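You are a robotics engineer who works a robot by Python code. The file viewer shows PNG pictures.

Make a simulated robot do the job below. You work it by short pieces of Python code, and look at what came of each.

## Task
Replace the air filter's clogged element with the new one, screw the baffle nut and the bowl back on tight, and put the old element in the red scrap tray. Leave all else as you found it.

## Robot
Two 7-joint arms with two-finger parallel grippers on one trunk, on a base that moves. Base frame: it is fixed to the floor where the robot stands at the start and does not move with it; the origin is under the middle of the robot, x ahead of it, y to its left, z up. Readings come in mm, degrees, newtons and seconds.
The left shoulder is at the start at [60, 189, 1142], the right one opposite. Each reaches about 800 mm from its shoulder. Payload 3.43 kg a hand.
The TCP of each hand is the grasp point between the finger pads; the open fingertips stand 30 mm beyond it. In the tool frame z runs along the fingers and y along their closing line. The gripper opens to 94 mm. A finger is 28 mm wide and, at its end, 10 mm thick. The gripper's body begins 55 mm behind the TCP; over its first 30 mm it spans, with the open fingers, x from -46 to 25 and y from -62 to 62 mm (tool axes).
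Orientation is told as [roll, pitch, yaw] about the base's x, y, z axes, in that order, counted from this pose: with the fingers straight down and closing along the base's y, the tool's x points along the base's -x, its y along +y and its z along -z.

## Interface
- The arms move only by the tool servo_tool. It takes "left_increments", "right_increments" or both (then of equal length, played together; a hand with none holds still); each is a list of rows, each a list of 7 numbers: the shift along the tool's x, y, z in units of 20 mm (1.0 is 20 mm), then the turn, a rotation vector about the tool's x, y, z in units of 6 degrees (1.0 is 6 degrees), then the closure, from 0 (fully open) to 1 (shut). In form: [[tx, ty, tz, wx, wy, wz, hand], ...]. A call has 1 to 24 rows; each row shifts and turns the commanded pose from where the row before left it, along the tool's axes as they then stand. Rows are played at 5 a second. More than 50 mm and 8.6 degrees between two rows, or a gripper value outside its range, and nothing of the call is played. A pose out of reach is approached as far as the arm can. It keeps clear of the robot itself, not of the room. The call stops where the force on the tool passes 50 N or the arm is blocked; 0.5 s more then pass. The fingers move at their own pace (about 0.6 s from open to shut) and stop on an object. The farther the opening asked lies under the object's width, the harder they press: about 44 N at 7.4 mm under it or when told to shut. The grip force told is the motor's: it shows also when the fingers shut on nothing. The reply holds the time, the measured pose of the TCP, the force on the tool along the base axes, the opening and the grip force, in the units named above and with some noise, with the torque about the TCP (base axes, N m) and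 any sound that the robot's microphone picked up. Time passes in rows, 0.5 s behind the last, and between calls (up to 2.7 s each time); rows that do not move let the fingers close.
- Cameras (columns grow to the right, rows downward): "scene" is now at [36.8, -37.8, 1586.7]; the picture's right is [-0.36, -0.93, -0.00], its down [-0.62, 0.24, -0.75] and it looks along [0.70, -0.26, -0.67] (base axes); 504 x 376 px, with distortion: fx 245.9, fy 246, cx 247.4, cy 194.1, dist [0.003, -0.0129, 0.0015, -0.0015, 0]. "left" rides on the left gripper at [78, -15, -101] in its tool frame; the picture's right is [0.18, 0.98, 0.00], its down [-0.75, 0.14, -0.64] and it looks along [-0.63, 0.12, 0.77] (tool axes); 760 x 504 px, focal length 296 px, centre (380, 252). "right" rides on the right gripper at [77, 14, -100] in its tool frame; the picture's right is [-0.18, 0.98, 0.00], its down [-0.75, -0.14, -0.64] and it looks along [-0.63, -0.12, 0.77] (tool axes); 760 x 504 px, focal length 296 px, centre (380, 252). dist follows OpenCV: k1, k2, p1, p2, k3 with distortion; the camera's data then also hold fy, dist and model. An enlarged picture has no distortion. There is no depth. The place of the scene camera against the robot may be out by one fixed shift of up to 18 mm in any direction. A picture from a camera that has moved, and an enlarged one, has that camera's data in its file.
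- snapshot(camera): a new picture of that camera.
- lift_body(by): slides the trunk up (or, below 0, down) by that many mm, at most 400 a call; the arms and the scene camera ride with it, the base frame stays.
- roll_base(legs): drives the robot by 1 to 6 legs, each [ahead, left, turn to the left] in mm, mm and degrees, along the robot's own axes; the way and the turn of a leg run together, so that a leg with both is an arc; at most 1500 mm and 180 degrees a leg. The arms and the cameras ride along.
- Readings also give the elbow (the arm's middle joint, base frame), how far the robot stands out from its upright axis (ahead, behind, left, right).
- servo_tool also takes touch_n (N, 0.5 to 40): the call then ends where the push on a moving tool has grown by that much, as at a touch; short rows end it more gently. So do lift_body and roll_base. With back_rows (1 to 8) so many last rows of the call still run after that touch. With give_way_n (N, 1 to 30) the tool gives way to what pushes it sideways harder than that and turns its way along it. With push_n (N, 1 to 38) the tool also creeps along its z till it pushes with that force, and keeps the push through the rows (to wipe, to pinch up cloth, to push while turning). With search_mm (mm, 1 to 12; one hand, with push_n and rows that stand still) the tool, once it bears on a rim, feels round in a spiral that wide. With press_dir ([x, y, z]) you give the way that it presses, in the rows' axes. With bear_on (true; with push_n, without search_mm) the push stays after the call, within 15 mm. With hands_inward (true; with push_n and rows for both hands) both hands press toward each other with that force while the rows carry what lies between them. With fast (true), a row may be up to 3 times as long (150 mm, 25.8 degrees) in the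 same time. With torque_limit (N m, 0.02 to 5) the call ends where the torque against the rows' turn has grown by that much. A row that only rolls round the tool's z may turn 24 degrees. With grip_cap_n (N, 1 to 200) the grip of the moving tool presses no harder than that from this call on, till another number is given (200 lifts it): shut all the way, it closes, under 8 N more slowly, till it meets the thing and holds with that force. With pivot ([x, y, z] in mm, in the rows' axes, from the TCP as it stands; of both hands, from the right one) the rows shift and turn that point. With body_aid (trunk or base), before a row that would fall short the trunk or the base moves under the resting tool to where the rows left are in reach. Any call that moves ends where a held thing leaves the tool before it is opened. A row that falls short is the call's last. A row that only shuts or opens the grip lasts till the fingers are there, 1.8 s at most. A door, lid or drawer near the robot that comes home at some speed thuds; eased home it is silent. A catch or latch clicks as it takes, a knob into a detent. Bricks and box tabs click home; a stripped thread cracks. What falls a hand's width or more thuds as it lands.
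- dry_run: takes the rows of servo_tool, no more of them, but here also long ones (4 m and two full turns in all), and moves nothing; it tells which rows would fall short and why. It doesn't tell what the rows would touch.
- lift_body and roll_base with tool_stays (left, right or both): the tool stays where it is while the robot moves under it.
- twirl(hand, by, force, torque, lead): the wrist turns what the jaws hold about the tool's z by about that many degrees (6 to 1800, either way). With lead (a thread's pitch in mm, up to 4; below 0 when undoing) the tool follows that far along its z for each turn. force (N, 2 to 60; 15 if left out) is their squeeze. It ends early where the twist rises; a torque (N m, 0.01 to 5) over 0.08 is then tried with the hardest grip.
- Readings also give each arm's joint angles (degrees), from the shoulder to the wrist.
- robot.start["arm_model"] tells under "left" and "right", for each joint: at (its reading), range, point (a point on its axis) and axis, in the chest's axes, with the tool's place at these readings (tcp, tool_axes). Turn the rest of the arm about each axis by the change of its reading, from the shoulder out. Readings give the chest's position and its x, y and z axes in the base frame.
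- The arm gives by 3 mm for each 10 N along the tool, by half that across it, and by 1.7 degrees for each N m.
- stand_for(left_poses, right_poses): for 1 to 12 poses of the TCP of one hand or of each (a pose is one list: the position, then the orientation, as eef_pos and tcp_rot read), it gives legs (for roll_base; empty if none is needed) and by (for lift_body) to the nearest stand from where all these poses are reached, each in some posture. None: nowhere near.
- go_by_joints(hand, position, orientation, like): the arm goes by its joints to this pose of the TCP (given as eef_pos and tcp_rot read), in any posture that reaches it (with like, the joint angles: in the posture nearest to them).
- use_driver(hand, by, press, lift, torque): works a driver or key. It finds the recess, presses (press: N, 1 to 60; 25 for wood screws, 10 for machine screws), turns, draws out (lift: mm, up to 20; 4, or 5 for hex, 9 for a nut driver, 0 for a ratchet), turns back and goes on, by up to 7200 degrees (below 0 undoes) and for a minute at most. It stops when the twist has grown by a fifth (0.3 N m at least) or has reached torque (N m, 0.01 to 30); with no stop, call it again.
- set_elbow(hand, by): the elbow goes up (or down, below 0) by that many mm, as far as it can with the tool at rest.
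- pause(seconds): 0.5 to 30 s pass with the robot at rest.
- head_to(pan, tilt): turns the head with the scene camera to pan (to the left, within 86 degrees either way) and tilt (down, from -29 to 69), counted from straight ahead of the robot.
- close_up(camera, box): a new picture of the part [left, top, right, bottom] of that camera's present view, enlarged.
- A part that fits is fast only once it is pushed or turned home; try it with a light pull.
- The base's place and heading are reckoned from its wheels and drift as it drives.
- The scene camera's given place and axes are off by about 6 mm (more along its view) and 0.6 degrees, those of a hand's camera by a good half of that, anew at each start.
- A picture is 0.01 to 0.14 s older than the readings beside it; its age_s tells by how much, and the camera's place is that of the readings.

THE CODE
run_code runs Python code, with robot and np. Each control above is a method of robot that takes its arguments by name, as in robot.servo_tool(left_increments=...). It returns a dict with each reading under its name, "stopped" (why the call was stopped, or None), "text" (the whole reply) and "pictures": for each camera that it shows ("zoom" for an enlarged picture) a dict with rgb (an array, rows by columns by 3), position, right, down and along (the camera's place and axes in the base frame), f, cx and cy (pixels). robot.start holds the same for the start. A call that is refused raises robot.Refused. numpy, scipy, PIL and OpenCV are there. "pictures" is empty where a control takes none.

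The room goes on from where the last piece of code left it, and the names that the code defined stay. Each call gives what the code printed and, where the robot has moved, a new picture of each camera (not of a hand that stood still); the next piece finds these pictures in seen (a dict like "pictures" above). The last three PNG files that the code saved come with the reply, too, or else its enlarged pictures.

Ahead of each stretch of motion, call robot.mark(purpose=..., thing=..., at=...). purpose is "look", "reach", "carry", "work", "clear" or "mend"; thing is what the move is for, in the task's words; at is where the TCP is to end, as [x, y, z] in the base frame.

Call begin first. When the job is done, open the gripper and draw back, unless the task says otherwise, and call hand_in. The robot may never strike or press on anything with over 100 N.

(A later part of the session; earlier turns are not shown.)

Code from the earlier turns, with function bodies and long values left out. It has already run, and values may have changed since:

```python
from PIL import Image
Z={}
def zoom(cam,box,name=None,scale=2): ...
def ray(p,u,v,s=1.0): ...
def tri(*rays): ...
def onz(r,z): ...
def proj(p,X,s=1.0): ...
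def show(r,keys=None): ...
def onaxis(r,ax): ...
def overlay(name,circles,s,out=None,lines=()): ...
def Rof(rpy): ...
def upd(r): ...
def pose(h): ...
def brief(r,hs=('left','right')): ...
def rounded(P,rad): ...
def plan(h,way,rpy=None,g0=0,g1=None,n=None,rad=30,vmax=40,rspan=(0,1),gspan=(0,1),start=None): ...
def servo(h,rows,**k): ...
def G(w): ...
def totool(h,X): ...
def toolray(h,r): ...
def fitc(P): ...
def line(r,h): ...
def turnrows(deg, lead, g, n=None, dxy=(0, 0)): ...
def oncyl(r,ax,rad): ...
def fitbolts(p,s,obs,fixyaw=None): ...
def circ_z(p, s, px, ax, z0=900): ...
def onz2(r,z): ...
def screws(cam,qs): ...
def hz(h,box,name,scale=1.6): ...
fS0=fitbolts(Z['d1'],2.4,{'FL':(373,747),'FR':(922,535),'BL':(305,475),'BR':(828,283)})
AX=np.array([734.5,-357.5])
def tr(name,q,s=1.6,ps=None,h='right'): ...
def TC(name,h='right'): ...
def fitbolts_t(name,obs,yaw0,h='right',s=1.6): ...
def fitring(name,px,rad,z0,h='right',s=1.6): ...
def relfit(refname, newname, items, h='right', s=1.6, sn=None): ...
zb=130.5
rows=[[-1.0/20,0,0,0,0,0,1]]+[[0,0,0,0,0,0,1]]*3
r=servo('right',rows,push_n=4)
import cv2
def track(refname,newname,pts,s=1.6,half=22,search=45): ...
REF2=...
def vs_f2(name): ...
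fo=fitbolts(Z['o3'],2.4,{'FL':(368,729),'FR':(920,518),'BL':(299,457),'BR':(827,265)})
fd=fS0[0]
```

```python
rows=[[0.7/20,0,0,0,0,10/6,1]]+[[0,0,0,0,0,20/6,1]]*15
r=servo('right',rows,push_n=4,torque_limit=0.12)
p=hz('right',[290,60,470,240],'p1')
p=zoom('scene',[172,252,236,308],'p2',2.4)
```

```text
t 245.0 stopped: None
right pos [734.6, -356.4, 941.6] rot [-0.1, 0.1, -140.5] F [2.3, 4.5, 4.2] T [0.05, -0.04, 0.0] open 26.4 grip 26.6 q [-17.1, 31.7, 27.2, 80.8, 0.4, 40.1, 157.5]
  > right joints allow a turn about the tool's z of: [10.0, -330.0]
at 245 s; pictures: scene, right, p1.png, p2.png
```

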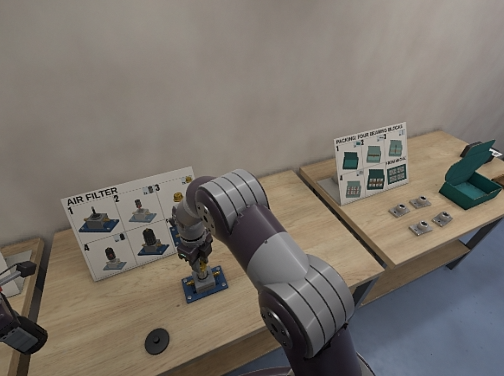

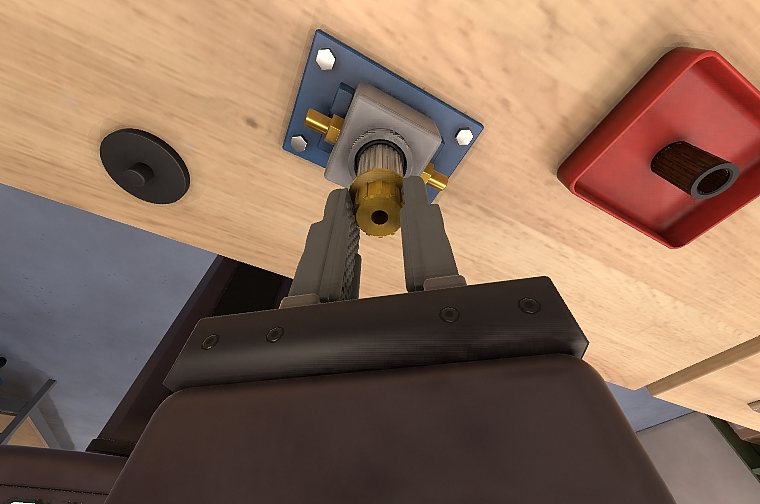

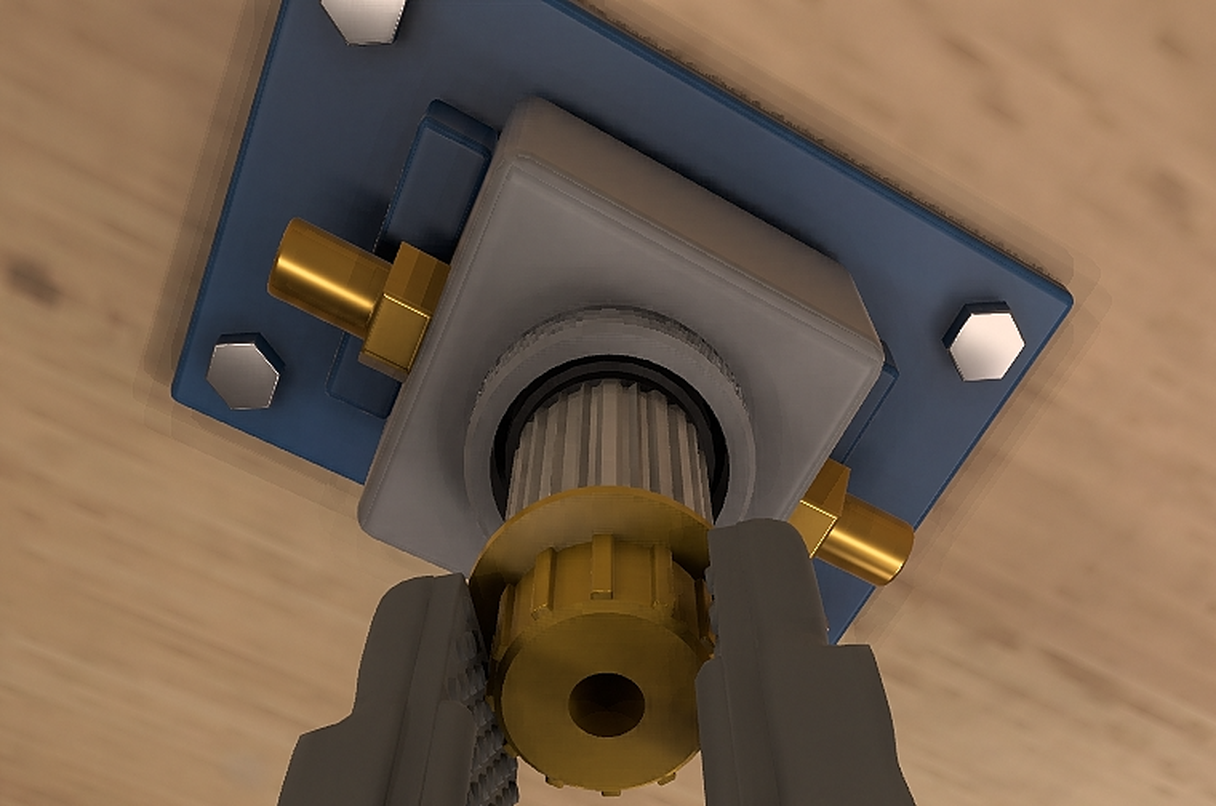

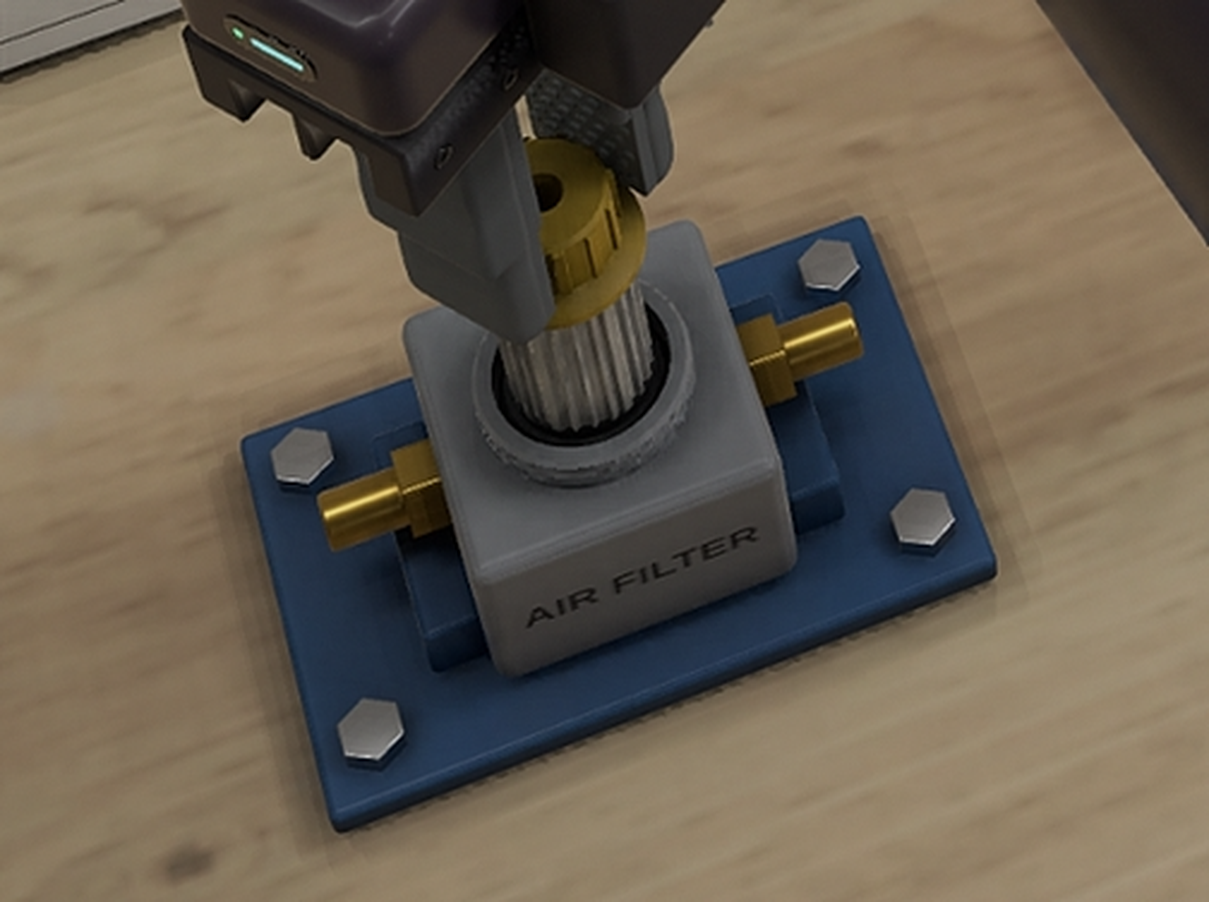

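```python
rows=[[0.6/20,-0.3/20,-1.3/20,0,0,0,1],[0,0,-1.3/20,0,0,0,1]]+[[0,0,0,0,0,0,1]]*3
r=servo('right',rows); print(r.get('right_mean force'))
p=hz('right',[290,60,470,240],'p3')
t=track('p1','p3',[(243,373),(987,345),(1070,297),(175,395),(518,160),(880,355)],half=40)
zb2=132.5
print(relfit('p1','p3',[(a,z,x[0]) for (a,z),x in zip([((243,373),zb2),((987,345),zb2),((1070,297),zb2+6),((175,395),zb2+6),((518,160),zb2-37),((880,355),zb2-37)],t)]))
print(fitbolts_t('p1',{'FL':(243,373),'BR':(987,345),'BL':(362,8)},-142))
```

```text
t 246.1 stopped: None
right pos [734.6, -356.3, 941.6] rot [0.0, -0.1, -140.6] F [3.1, 3.0, -5.3] T [0.21, -0.06, 0.06] open 26.4 grip 26.3 q [-17.3, 31.7, 27.1, 80.8, 0.1, 40.4, 158.0]
  > right joints allow a turn about the tool's z of: [10.0, -330.0]
[2.7, 2.24, -4.72]
(array([ 0.43, -0.08, -0.06, -0.13]), array([ 0.3,  0.3,  0. ,  0.8,  0.2,  0.5,  0.4,  0.5, -0.3, -1. , -0.4,
       -0.6]))
(array([  -2.29,    0.24,  133.27, -143.14]), array([ 1.2,  5.7, -3.2,  0.1,  1.8, -4.9]))
at 246 s; pictures: scene, p3.png
```

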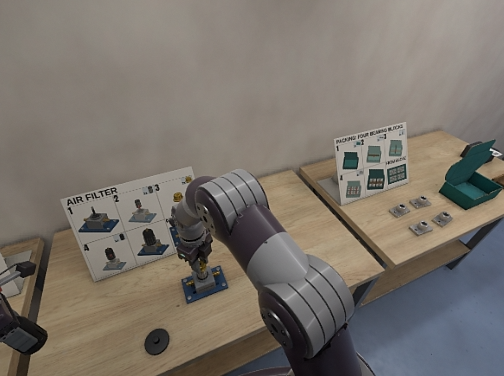

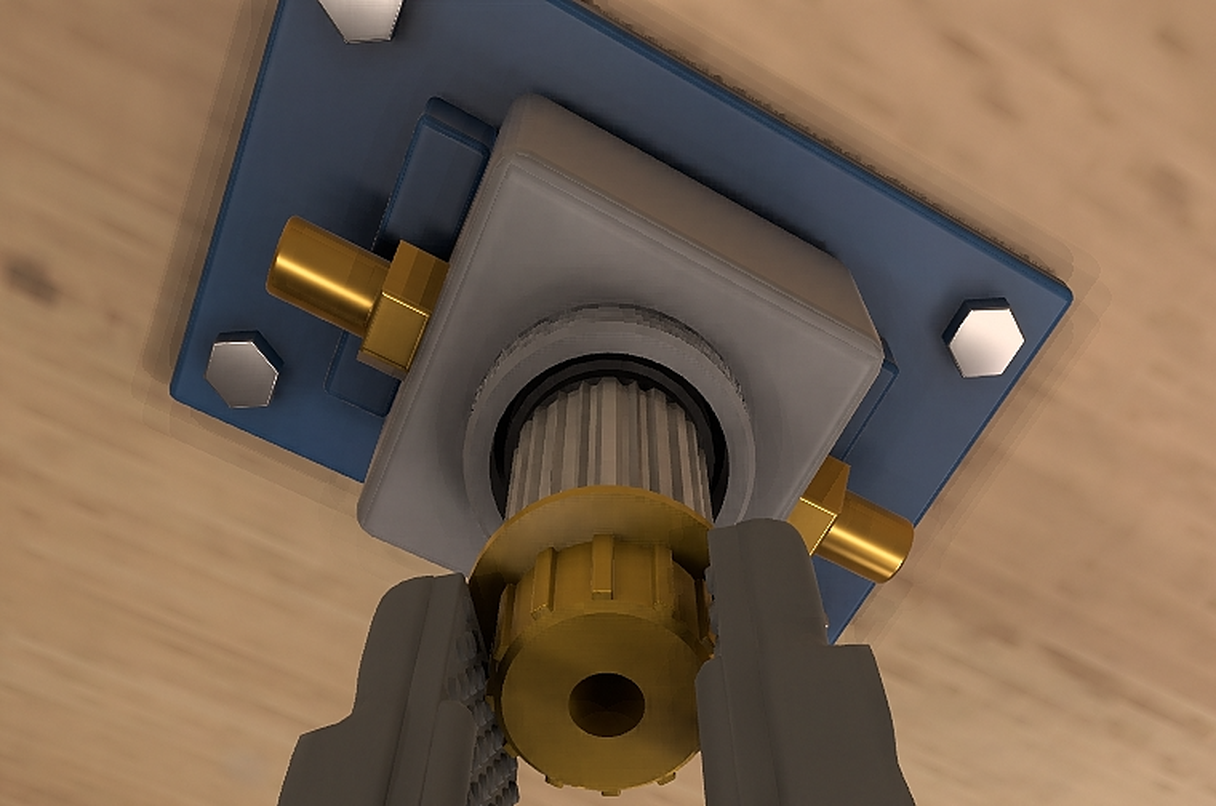

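```python
def back(h,deg,go,first=(0,0,0),n=None):
    n=n or int(np.ceil(deg/23.5))
    rows=[[first[0]/20,first[1]/20,first[2]/20,0,0,0,go],[0,0,0,0,0,0,go]]+[[0,0,0,0,0,-deg/n/6,go] for _ in range(n)]
    r=upd(robot.servo_tool(**{h+'_increments':rows})); line(r,h); return r
def fwd(h,deg,step,lim,push,**k):
    n=int(np.ceil(deg/step))
    rows=[[0,0,0,0,0,deg/n/6,1] for _ in range(n)]
    r=upd(robot.servo_tool(**{h+'_increments':rows},push_n=push,torque_limit=lim,**k)); line(r,h); return r
def shut(h,**k):
    r=upd(robot.servo_tool(**{h+'_increments':[[0,0,0,0,0,0,1]]*2},**k)); line(r,h); return r
r=back('right',310,G(39),first=(0.2,0,1.4))
p=hz('right',[290,60,470,240],'q1'); vs_f2('q1')
```

```text
249.8 None pos [734.3, -355.9, 941.5] rot [0.5, -0.3, 169.9] F [-0.2, -0.5, -0.6] T [-0.02, 0.03, -0.01] o 38.8 g 0.1
[0.98, 0.93, 0.99, 0.99, 0.99, 0.97, 0.98, 0.98]
(array([1.06, 0.04, 1.67, 0.18]), array([ 0.5,  0.5,  0.5,  0.9,  1.3,  0.6,  0.5,  1.8, -0.6, -1.9, -0.8,
       -0.9, -0.7, -0.4, -0.2,  0.3]))
at 250 s; pictures: scene, right, q1.png
```

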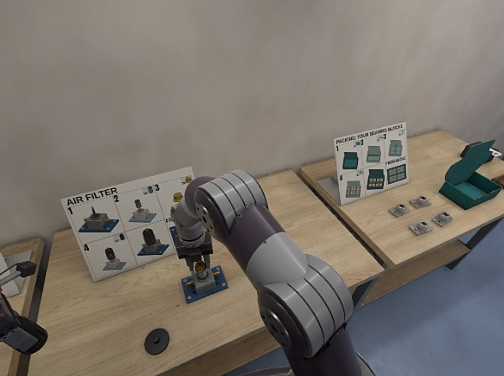

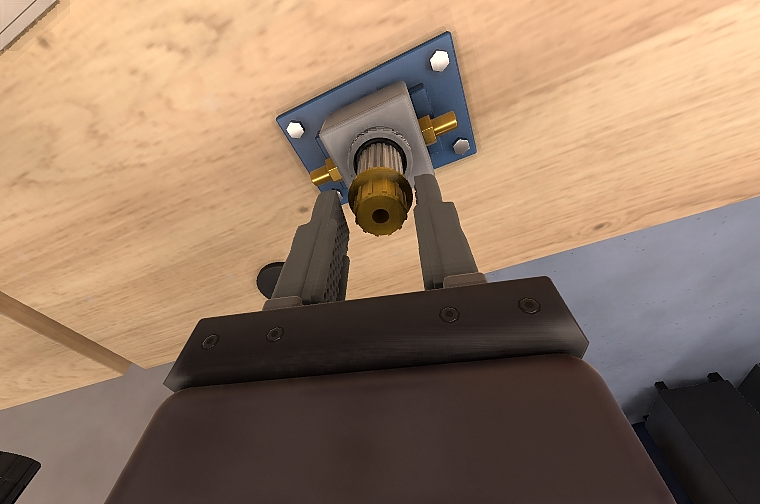

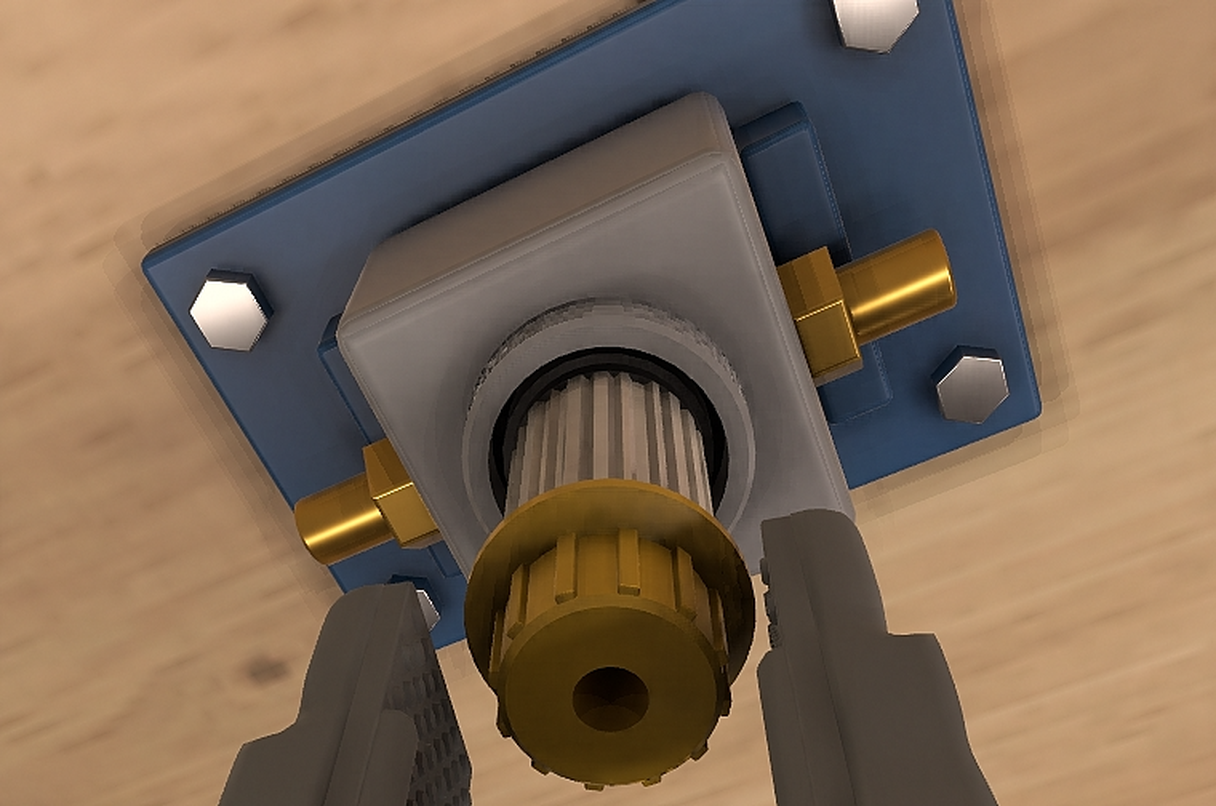

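```python
r=upd(robot.servo_tool(right_increments=[[0.9/20,0.2/20,1.0/20,0,0,0,G(39)],[0,0,0,0,0,0,1],[0,0,0,0,0,0,1]])); line(r,'right')
r=fwd('right',315,21,0.1,2)
if r['stopped'] is None:
    r=back('right',315,G(39),first=(0,0,-0.4)); r=shut('right'); r=fwd('right',315,21,0.1,2)
if r['stopped'] is None:
    r=back('right',315,G(39),first=(0,0,-0.4))
p=hz('right',[290,60,470,240],'q2'); vs_f2('q2')
p=zoom('scene',[172,252,236,308],'q3',2.4)
```

```text
250.8 None pos [736.6, -357.7, 942.0] rot [0.0, -0.2, 169.4] F [-2.8, 0.2, 0.4] T [0.04, 0.02, -0.01] o 26.2 g 28.3
254.3 None pos [735.7, -356.8, 940.5] rot [-0.3, -0.1, -145.8] F [-1.7, 0.0, 1.1] T [-0.01, 0.07, -0.01] o 26.1 g 28.6
258.1 None pos [736.0, -357.2, 940.7] rot [0.2, -0.2, 169.6] F [-0.2, -0.1, -0.6] T [-0.01, 0.03, 0.01] o 39.4 g 0.1
259.1 None pos [736.0, -357.0, 940.1] rot [0.1, -0.2, 169.6] F [2.2, -0.5, 1.3] T [-0.09, 0.02, -0.01] o 26.6 g 27.8
263.0 None pos [736.4, -356.9, 940.5] rot [0.0, -0.2, -145.7] F [0.2, 3.0, -0.2] T [0.16, 0.17, 0.03] o 26.6 g 28.9
267.0 None pos [735.2, -358.5, 940.3] rot [0.1, -0.2, 169.5] F [0.1, 0.4, -1.2] T [-0.01, 0.01, -0.02] o 39.1 g 0.0
[0.99, 0.93, 0.99, 0.99, 0.99, 0.98, 0.98, 0.98]
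(array([-0.27, -0.86, -1.16, -0.08]), array([ 0.2,  0.2, -0. ,  0.6,  0.3,  0.4,  0.1,  0.7, -0.8,  0.1, -0.1,
       -0.9,  0.4, -0.8,  0. ,  0.1]))
at 267 s; pictures: scene, q2.png, q3.png
```

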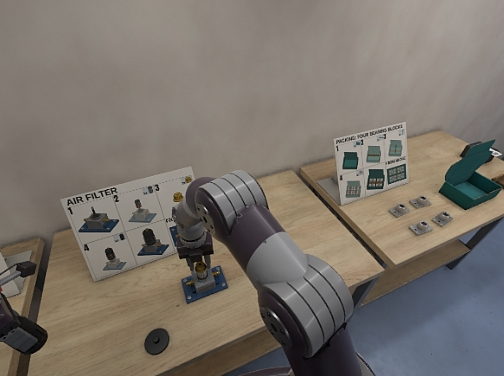

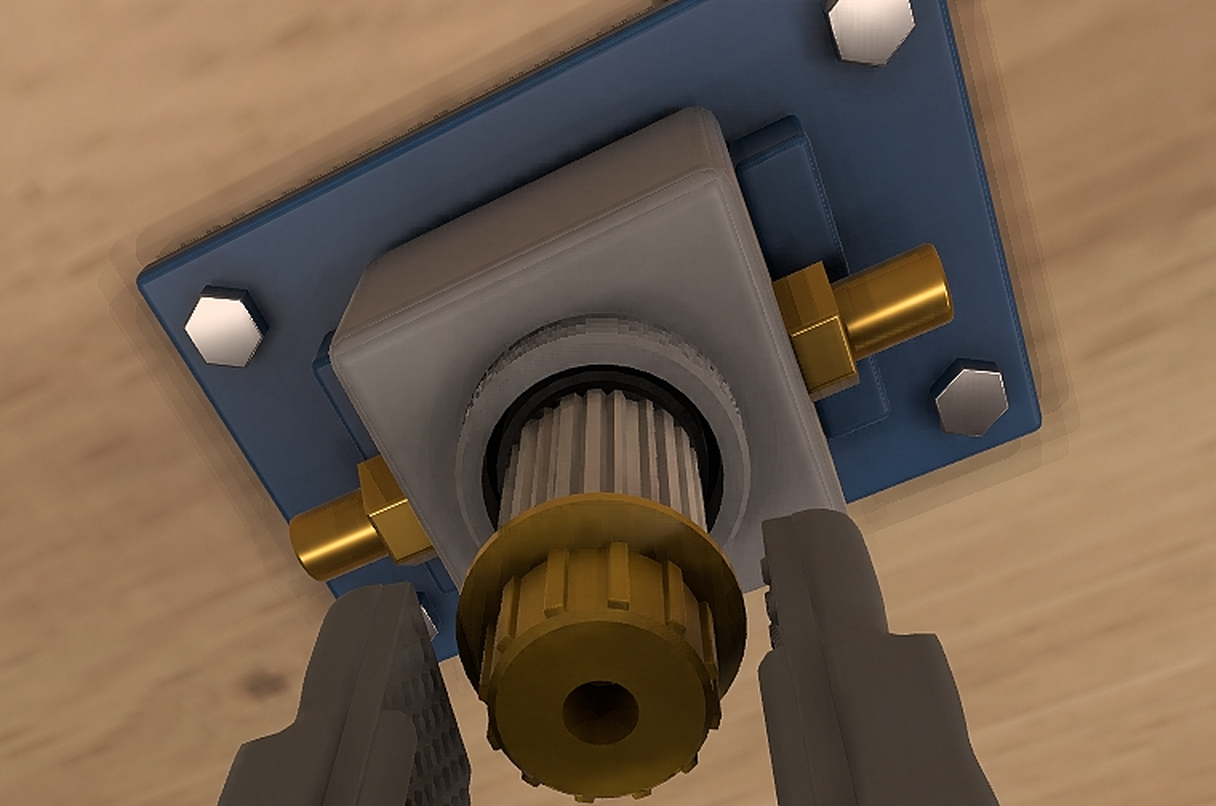

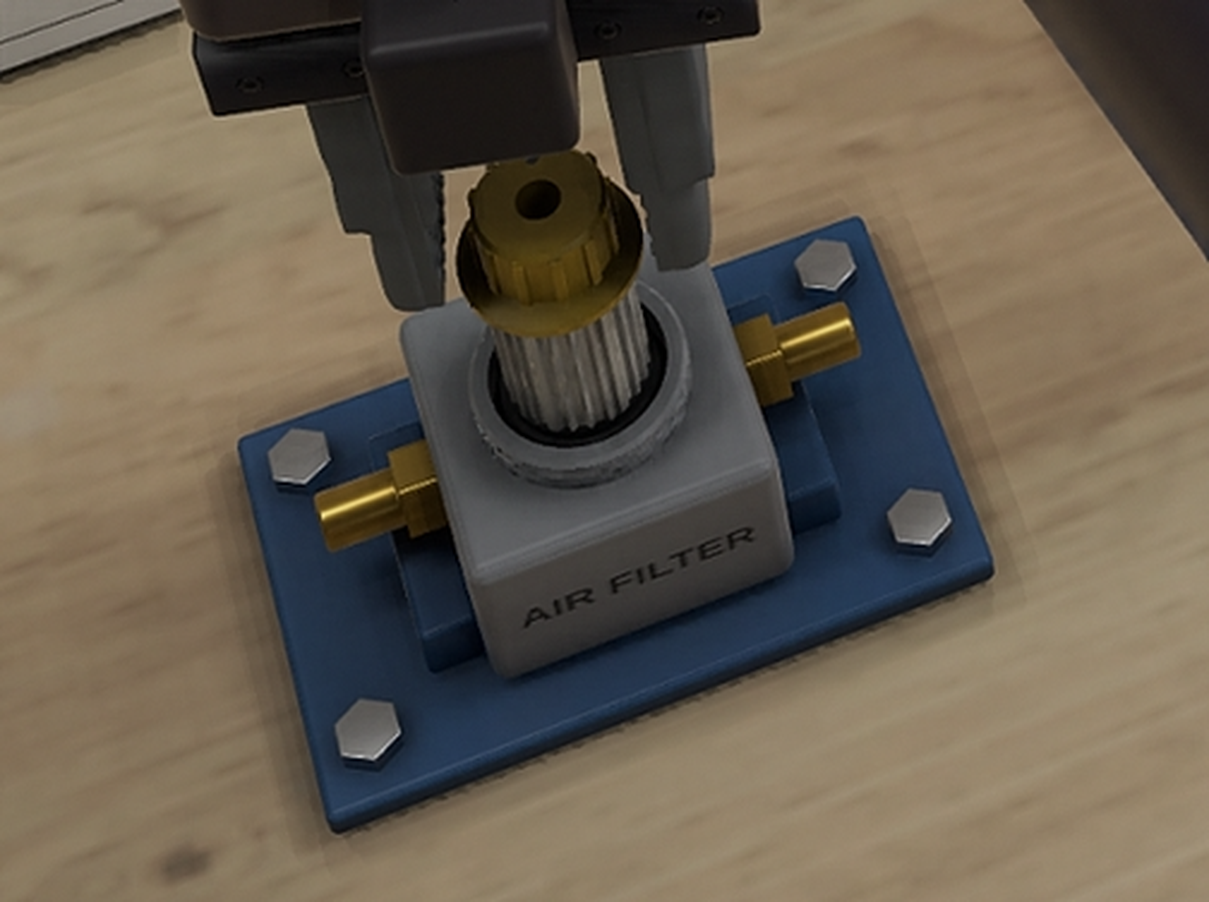

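```python
r=upd(robot.servo_tool(right_increments=[[-0.2/20,-0.7/20,0.8/20,0,0,0,G(39)],[0,0,0,0,0,0,1],[0,0,0,0,0,0,1]])); line(r,'right')
r=fwd('right',315,15,0.09,2)
p=zoom('scene',[172,252,236,308],'q4',2.4)
```

```text
268.3 None pos [735.7, -357.6, 938.9] rot [0.4, -0.4, 169.5] F [-3.0, 1.1, -0.4] T [-0.03, 0.0, -0.02] o 26.5 g 28.4
270.8 stopped in row 10 (right hand): the torque grew by the amount asked; the commanded pose is now the measured one pos [735.2, -357.7, 938.5] rot [-0.1, 0.5, 44.4] F [0.0, -0.8, -0.3] T [0.02, -0.05, -0.06] o 26.5 g 28.9
  > stopped in row 10 (right hand): the torque grew by the amount asked; the commanded pose is now the measured one
at 271 s; pictures: scene, right, q4.png
```

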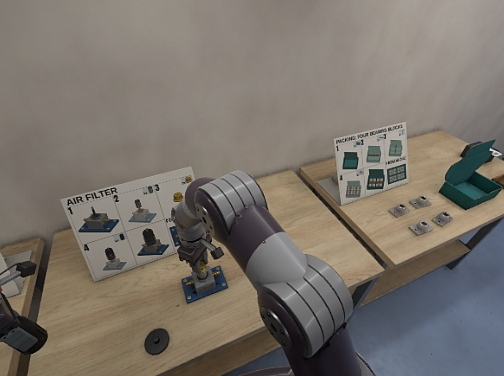

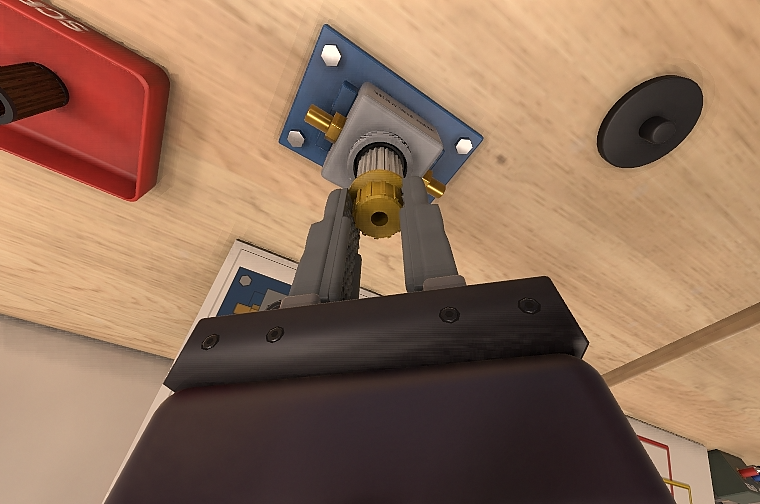

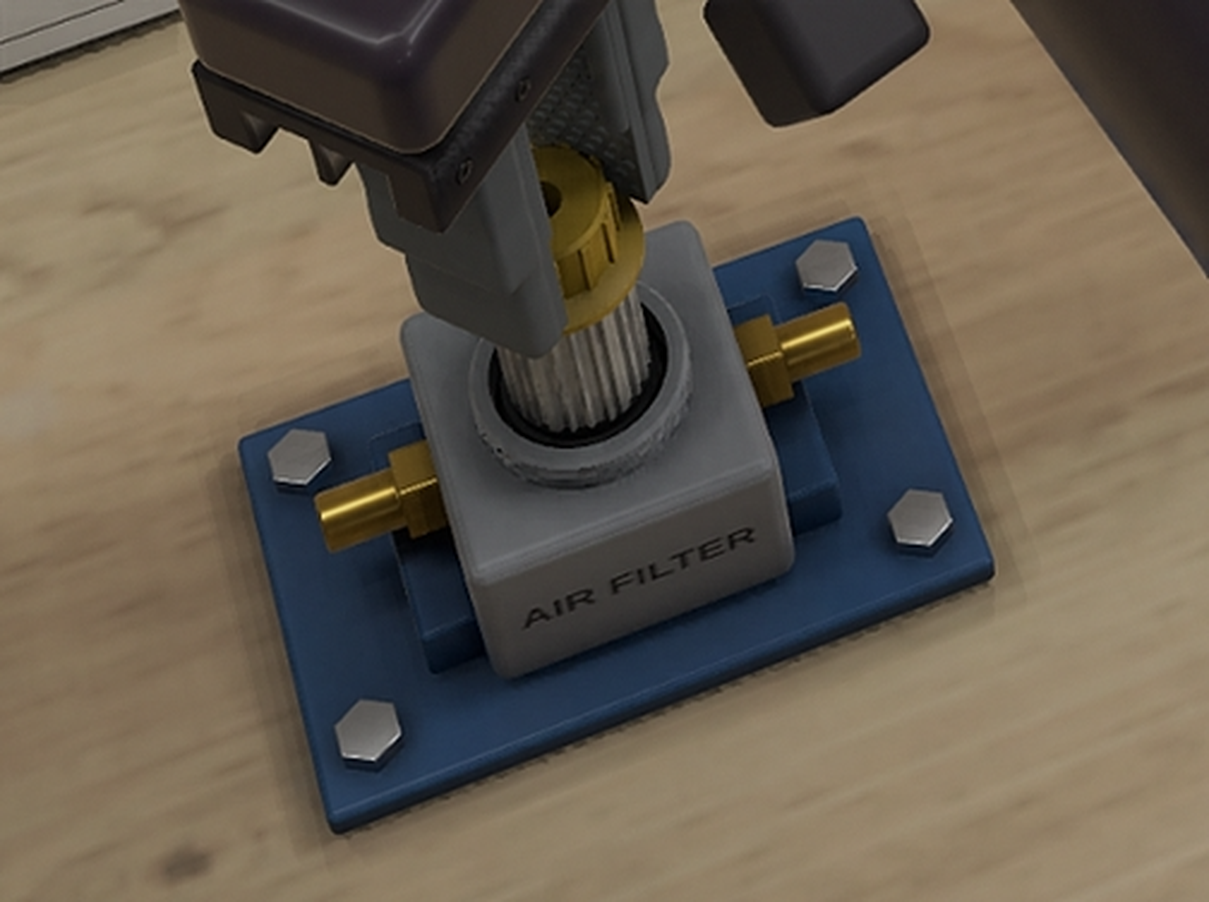

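```python
tot=0; step=15
while tot<185:
    r=upd(robot.servo_tool(right_increments=[[0,0,step/360*1.3/20/2,0,0,step/12,1]]*2)); tot+=step
    print(tot,end=' '); line(r,'right')
    T=r['right_ft_torque'][2]
    if T>=0.10 or r['stopped']: break
    step=min(25,185-tot) if T<0.05 else min(15,185-tot)
```

```text
15 271.5 None pos [735.2, -357.7, 938.4] rot [0.0, 0.5, 30.0] F [0.6, -0.2, 0.3] T [0.14, -0.01, 0.17] o 26.5 g 28.7
at 271 s; pictures: scene, right
```

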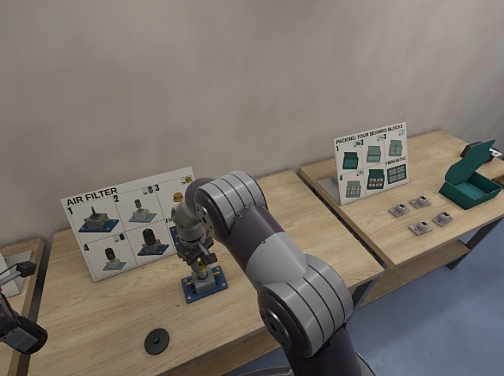

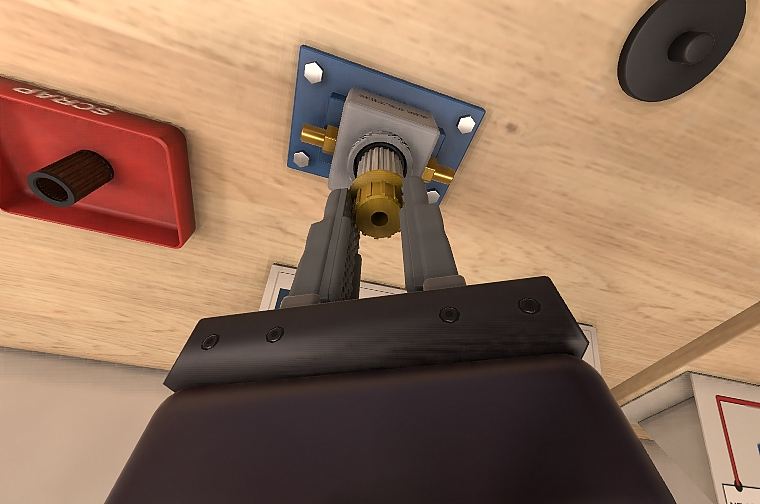

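```python
for i in range(2):
    r=upd(robot.servo_tool(right_increments=[[0,0,0,0,0,4/6,1]])); line(r,'right')
    if r['right_ft_torque'][2]>0.24: break
p=hz('right',[290,60,470,240],'r1')
p=zoom('scene',[172,252,236,308],'r2',2.4)
```

```text
271.9 None pos [735.2, -357.7, 938.4] rot [-0.1, 0.5, 26.3] F [0.1, -0.3, 0.3] T [-0.09, -0.13, 0.2] o 26.5 g 28.5
272.5 None pos [735.2, -357.7, 938.4] rot [-0.1, 0.6, 22.1] F [-0.2, 0.1, 0.0] T [-0.01, -0.06, 0.14] o 26.5 g 28.3
at 273 s; pictures: scene, right, r1.png, r2.png
```

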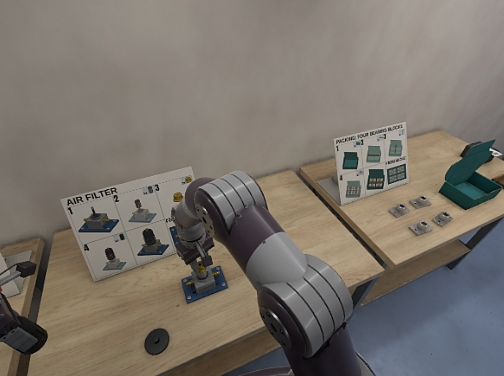

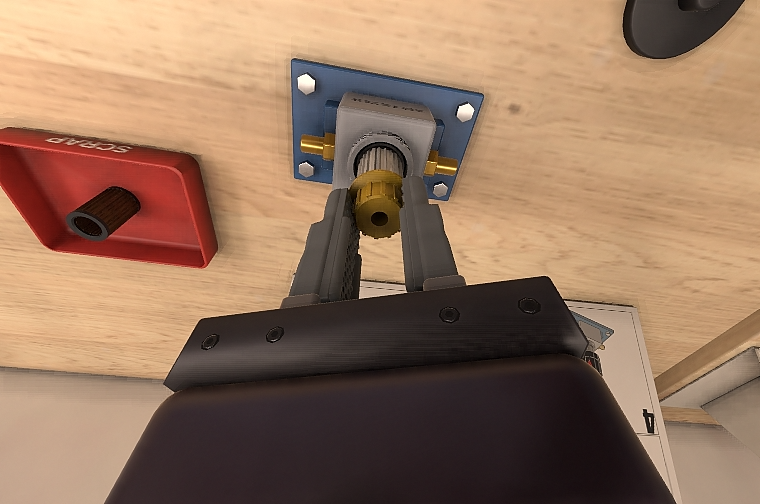

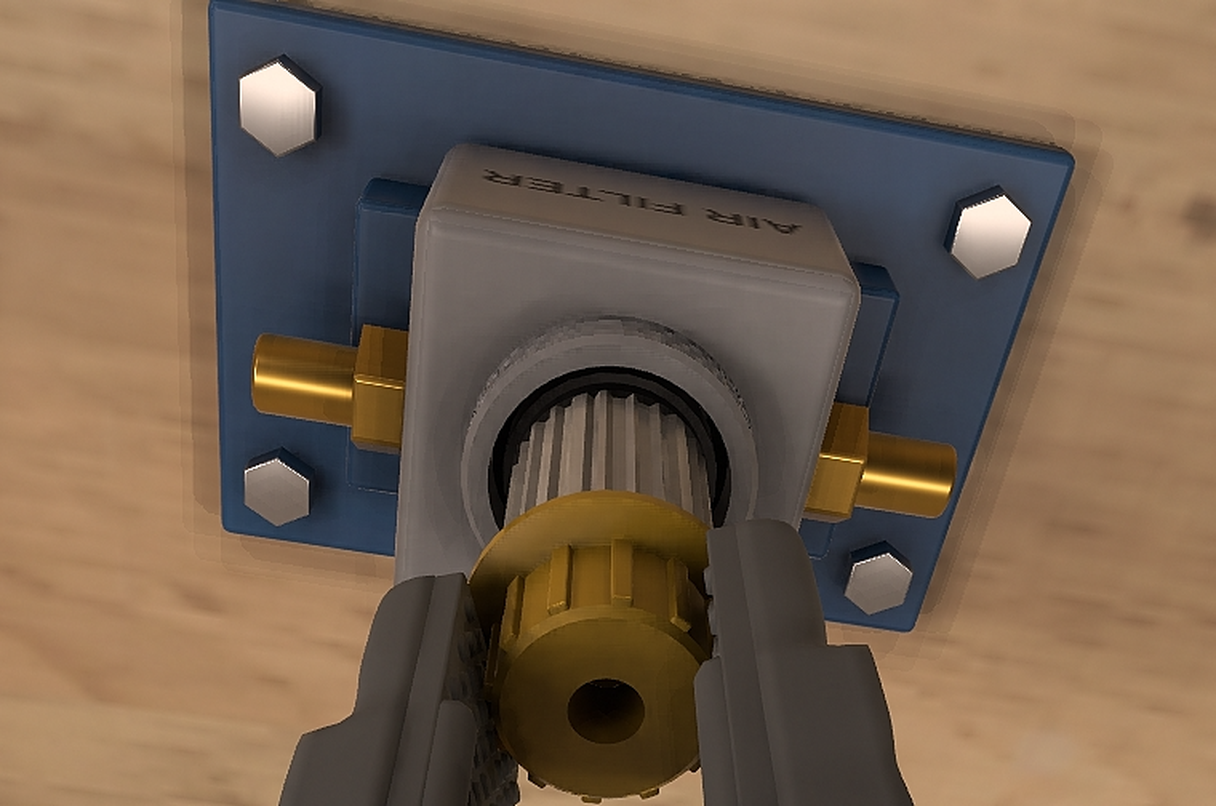

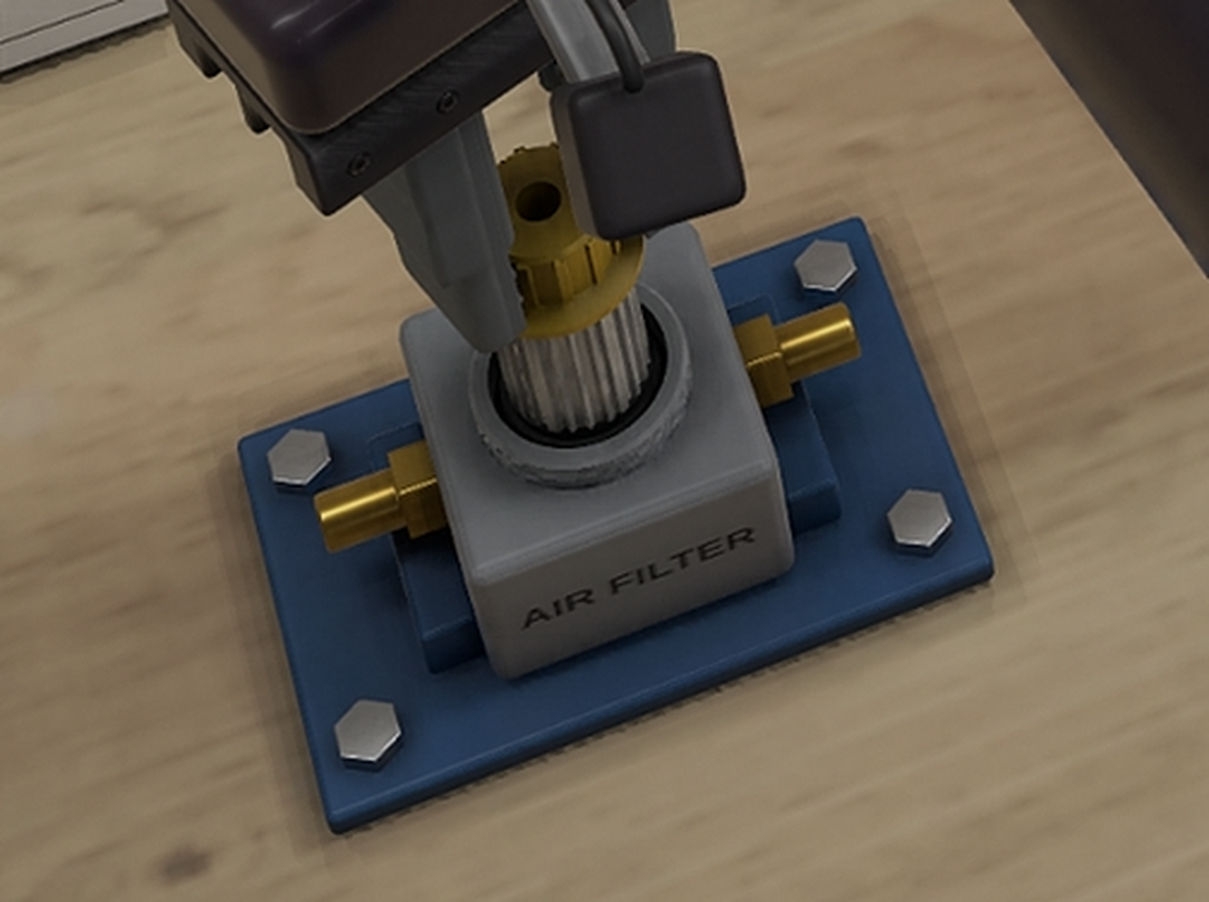

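```python
Ts=[]
for i in range(4):
    r=upd(robot.servo_tool(right_increments=[[0,0,0,0,0,5/6,1]])); line(r,'right')
    Ts.append(r['right_ft_torque'][2])
    if Ts[-1]>0.26 or (len(Ts)>1 and np.mean(Ts[-2:])>=0.21): break
p=hz('right',[290,60,470,240],'r3')
```

```text
273.1 None pos [735.2, -357.6, 938.4] rot [-0.1, 0.6, 17.3] F [0.9, -0.6, 2.8] T [0.01, -0.01, 0.16] o 26.5 g 29.4
273.6 None pos [735.2, -357.6, 938.4] rot [-0.2, 0.6, 12.1] F [0.6, 0.6, 2.8] T [0.07, -0.03, 0.2] o 26.5 g 28.5
274.0 None pos [735.5, -357.8, 937.2] rot [-0.2, 0.2, 7.3] F [1.8, -0.7, 2.5] T [-0.02, -0.1, 0.21] o 26.5 g 27.8
274.5 None pos [735.5, -357.8, 937.1] rot [-0.3, 0.3, 2.4] F [1.6, -0.9, 3.1] T [-0.02, 0.0, 0.21] o 26.4 g 28.4
at 275 s; pictures: scene, right, r3.png
```

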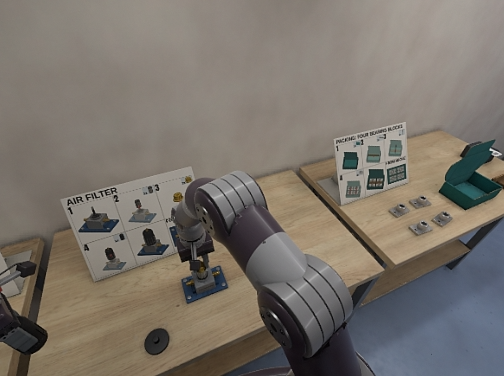

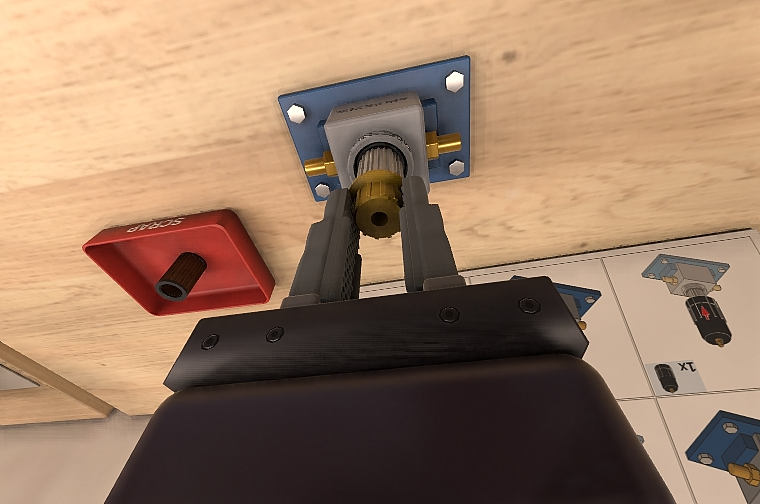

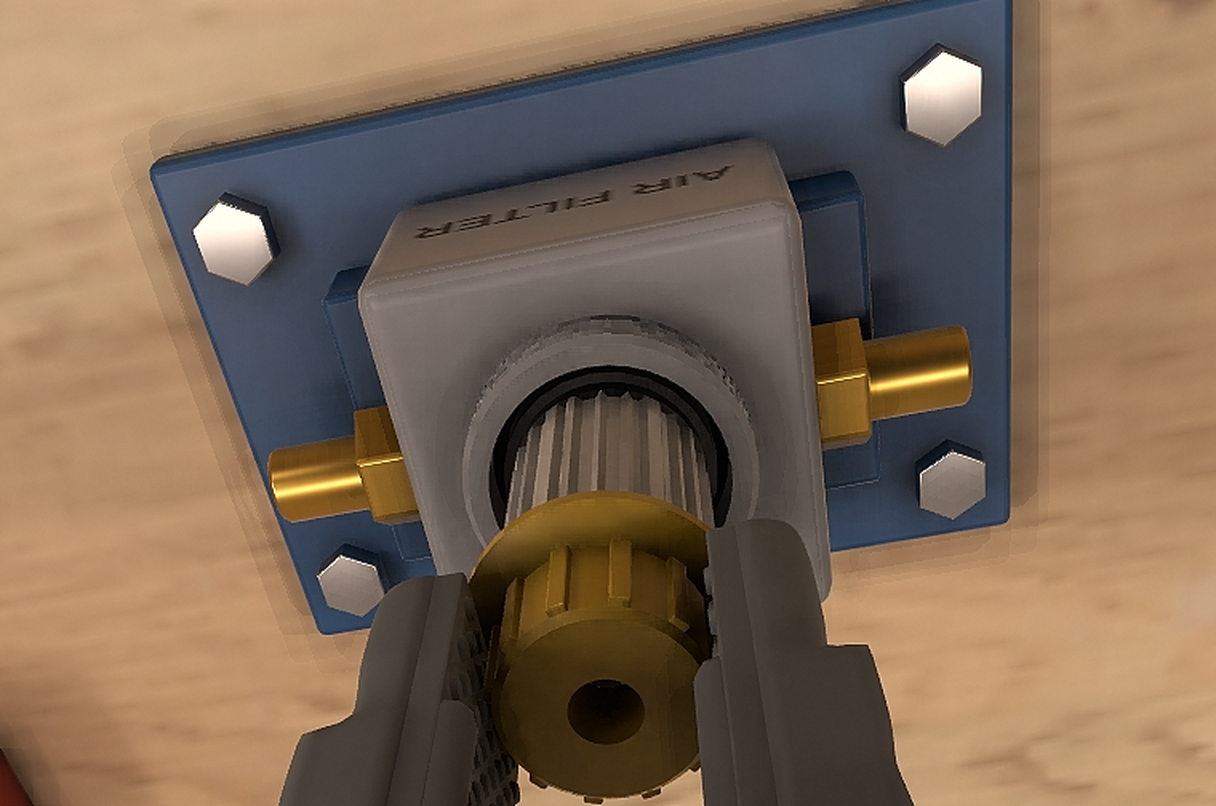

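```python
robot.mark(purpose='clear',thing='baffle nut',at=[735,-358,985])
r=upd(robot.servo_tool(right_increments=[[0,0,0,0,0,0,G(46)],[0,0,0,0,0,0,G(52)],[0,0,-0.3,0,0,0,G(56)],[0,0,-0.7,0,0,0,G(60)],[0,0,-1.0,0,0,0,G(64)]])); line(r,'right')
p0,e0=pose('right')
rowsR=plan('right',[[p0[0]-5,p0[1]-15,1005],[600,-660,1050]],[0,0,0],G(64),0,n=16,rad=20)+[[0,0,0,0,0,0,0]]*8
BX=np.array([734.8,-357.5])
rowsL=[[0,0,0,0,0,0,1]]+plan('left',[[*BX,1022]],[0,0,121.4],1,1,n=22)+[[0,0,0,0,0,0,1]]
print(robot.dry_run(left_increments=rowsL,right_increments=rowsR)['text'])
robot.mark(purpose='carry',thing='bowl',at=[*BX,928])
r=upd(robot.servo_tool(left_increments=rowsL,right_increments=rowsR)); brief(r)
p=zoom('left',[240,0,520,280],'s1',1.6)
p=zoom('scene',[160,215,245,305],'s2',2)
```

```text
276.2 None pos [734.8, -357.2, 980.5] rot [-0.1, 0.4, 2.0] F [0.1, 1.0, 0.2] T [-0.02, 0.0, 0.06] o 64.2 g 0.0
every row is in reach
t 282.1 stopped: None
left pos [733.2, -359.3, 1021.3] rot [0.0, -0.1, 121.4] F [0.2, -0.3, -0.8] T [0.0, 0.01, 0.0] open 53.7 grip 42.1 q [-30.6, 40.2, 7.1, 76.7, -0.1, 55.9, 151.9]
right pos [597.8, -659.4, 1049.5] rot [0.2, -0.2, -0.3] F [-0.3, 0.0, 0.0] T [0.01, -0.02, -0.02] open 94.2 grip 0.1 q [31.0, 0.9, 29.7, 105.0, 0.3, 44.2, -30.7]
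  > left joints allow a turn about the tool's z of: [0.0, 0.0]
  > right joints allow a turn about the tool's z of: [200.0, -140.0]
at 282 s; pictures: scene, right, left, s1.png, s2.png
```

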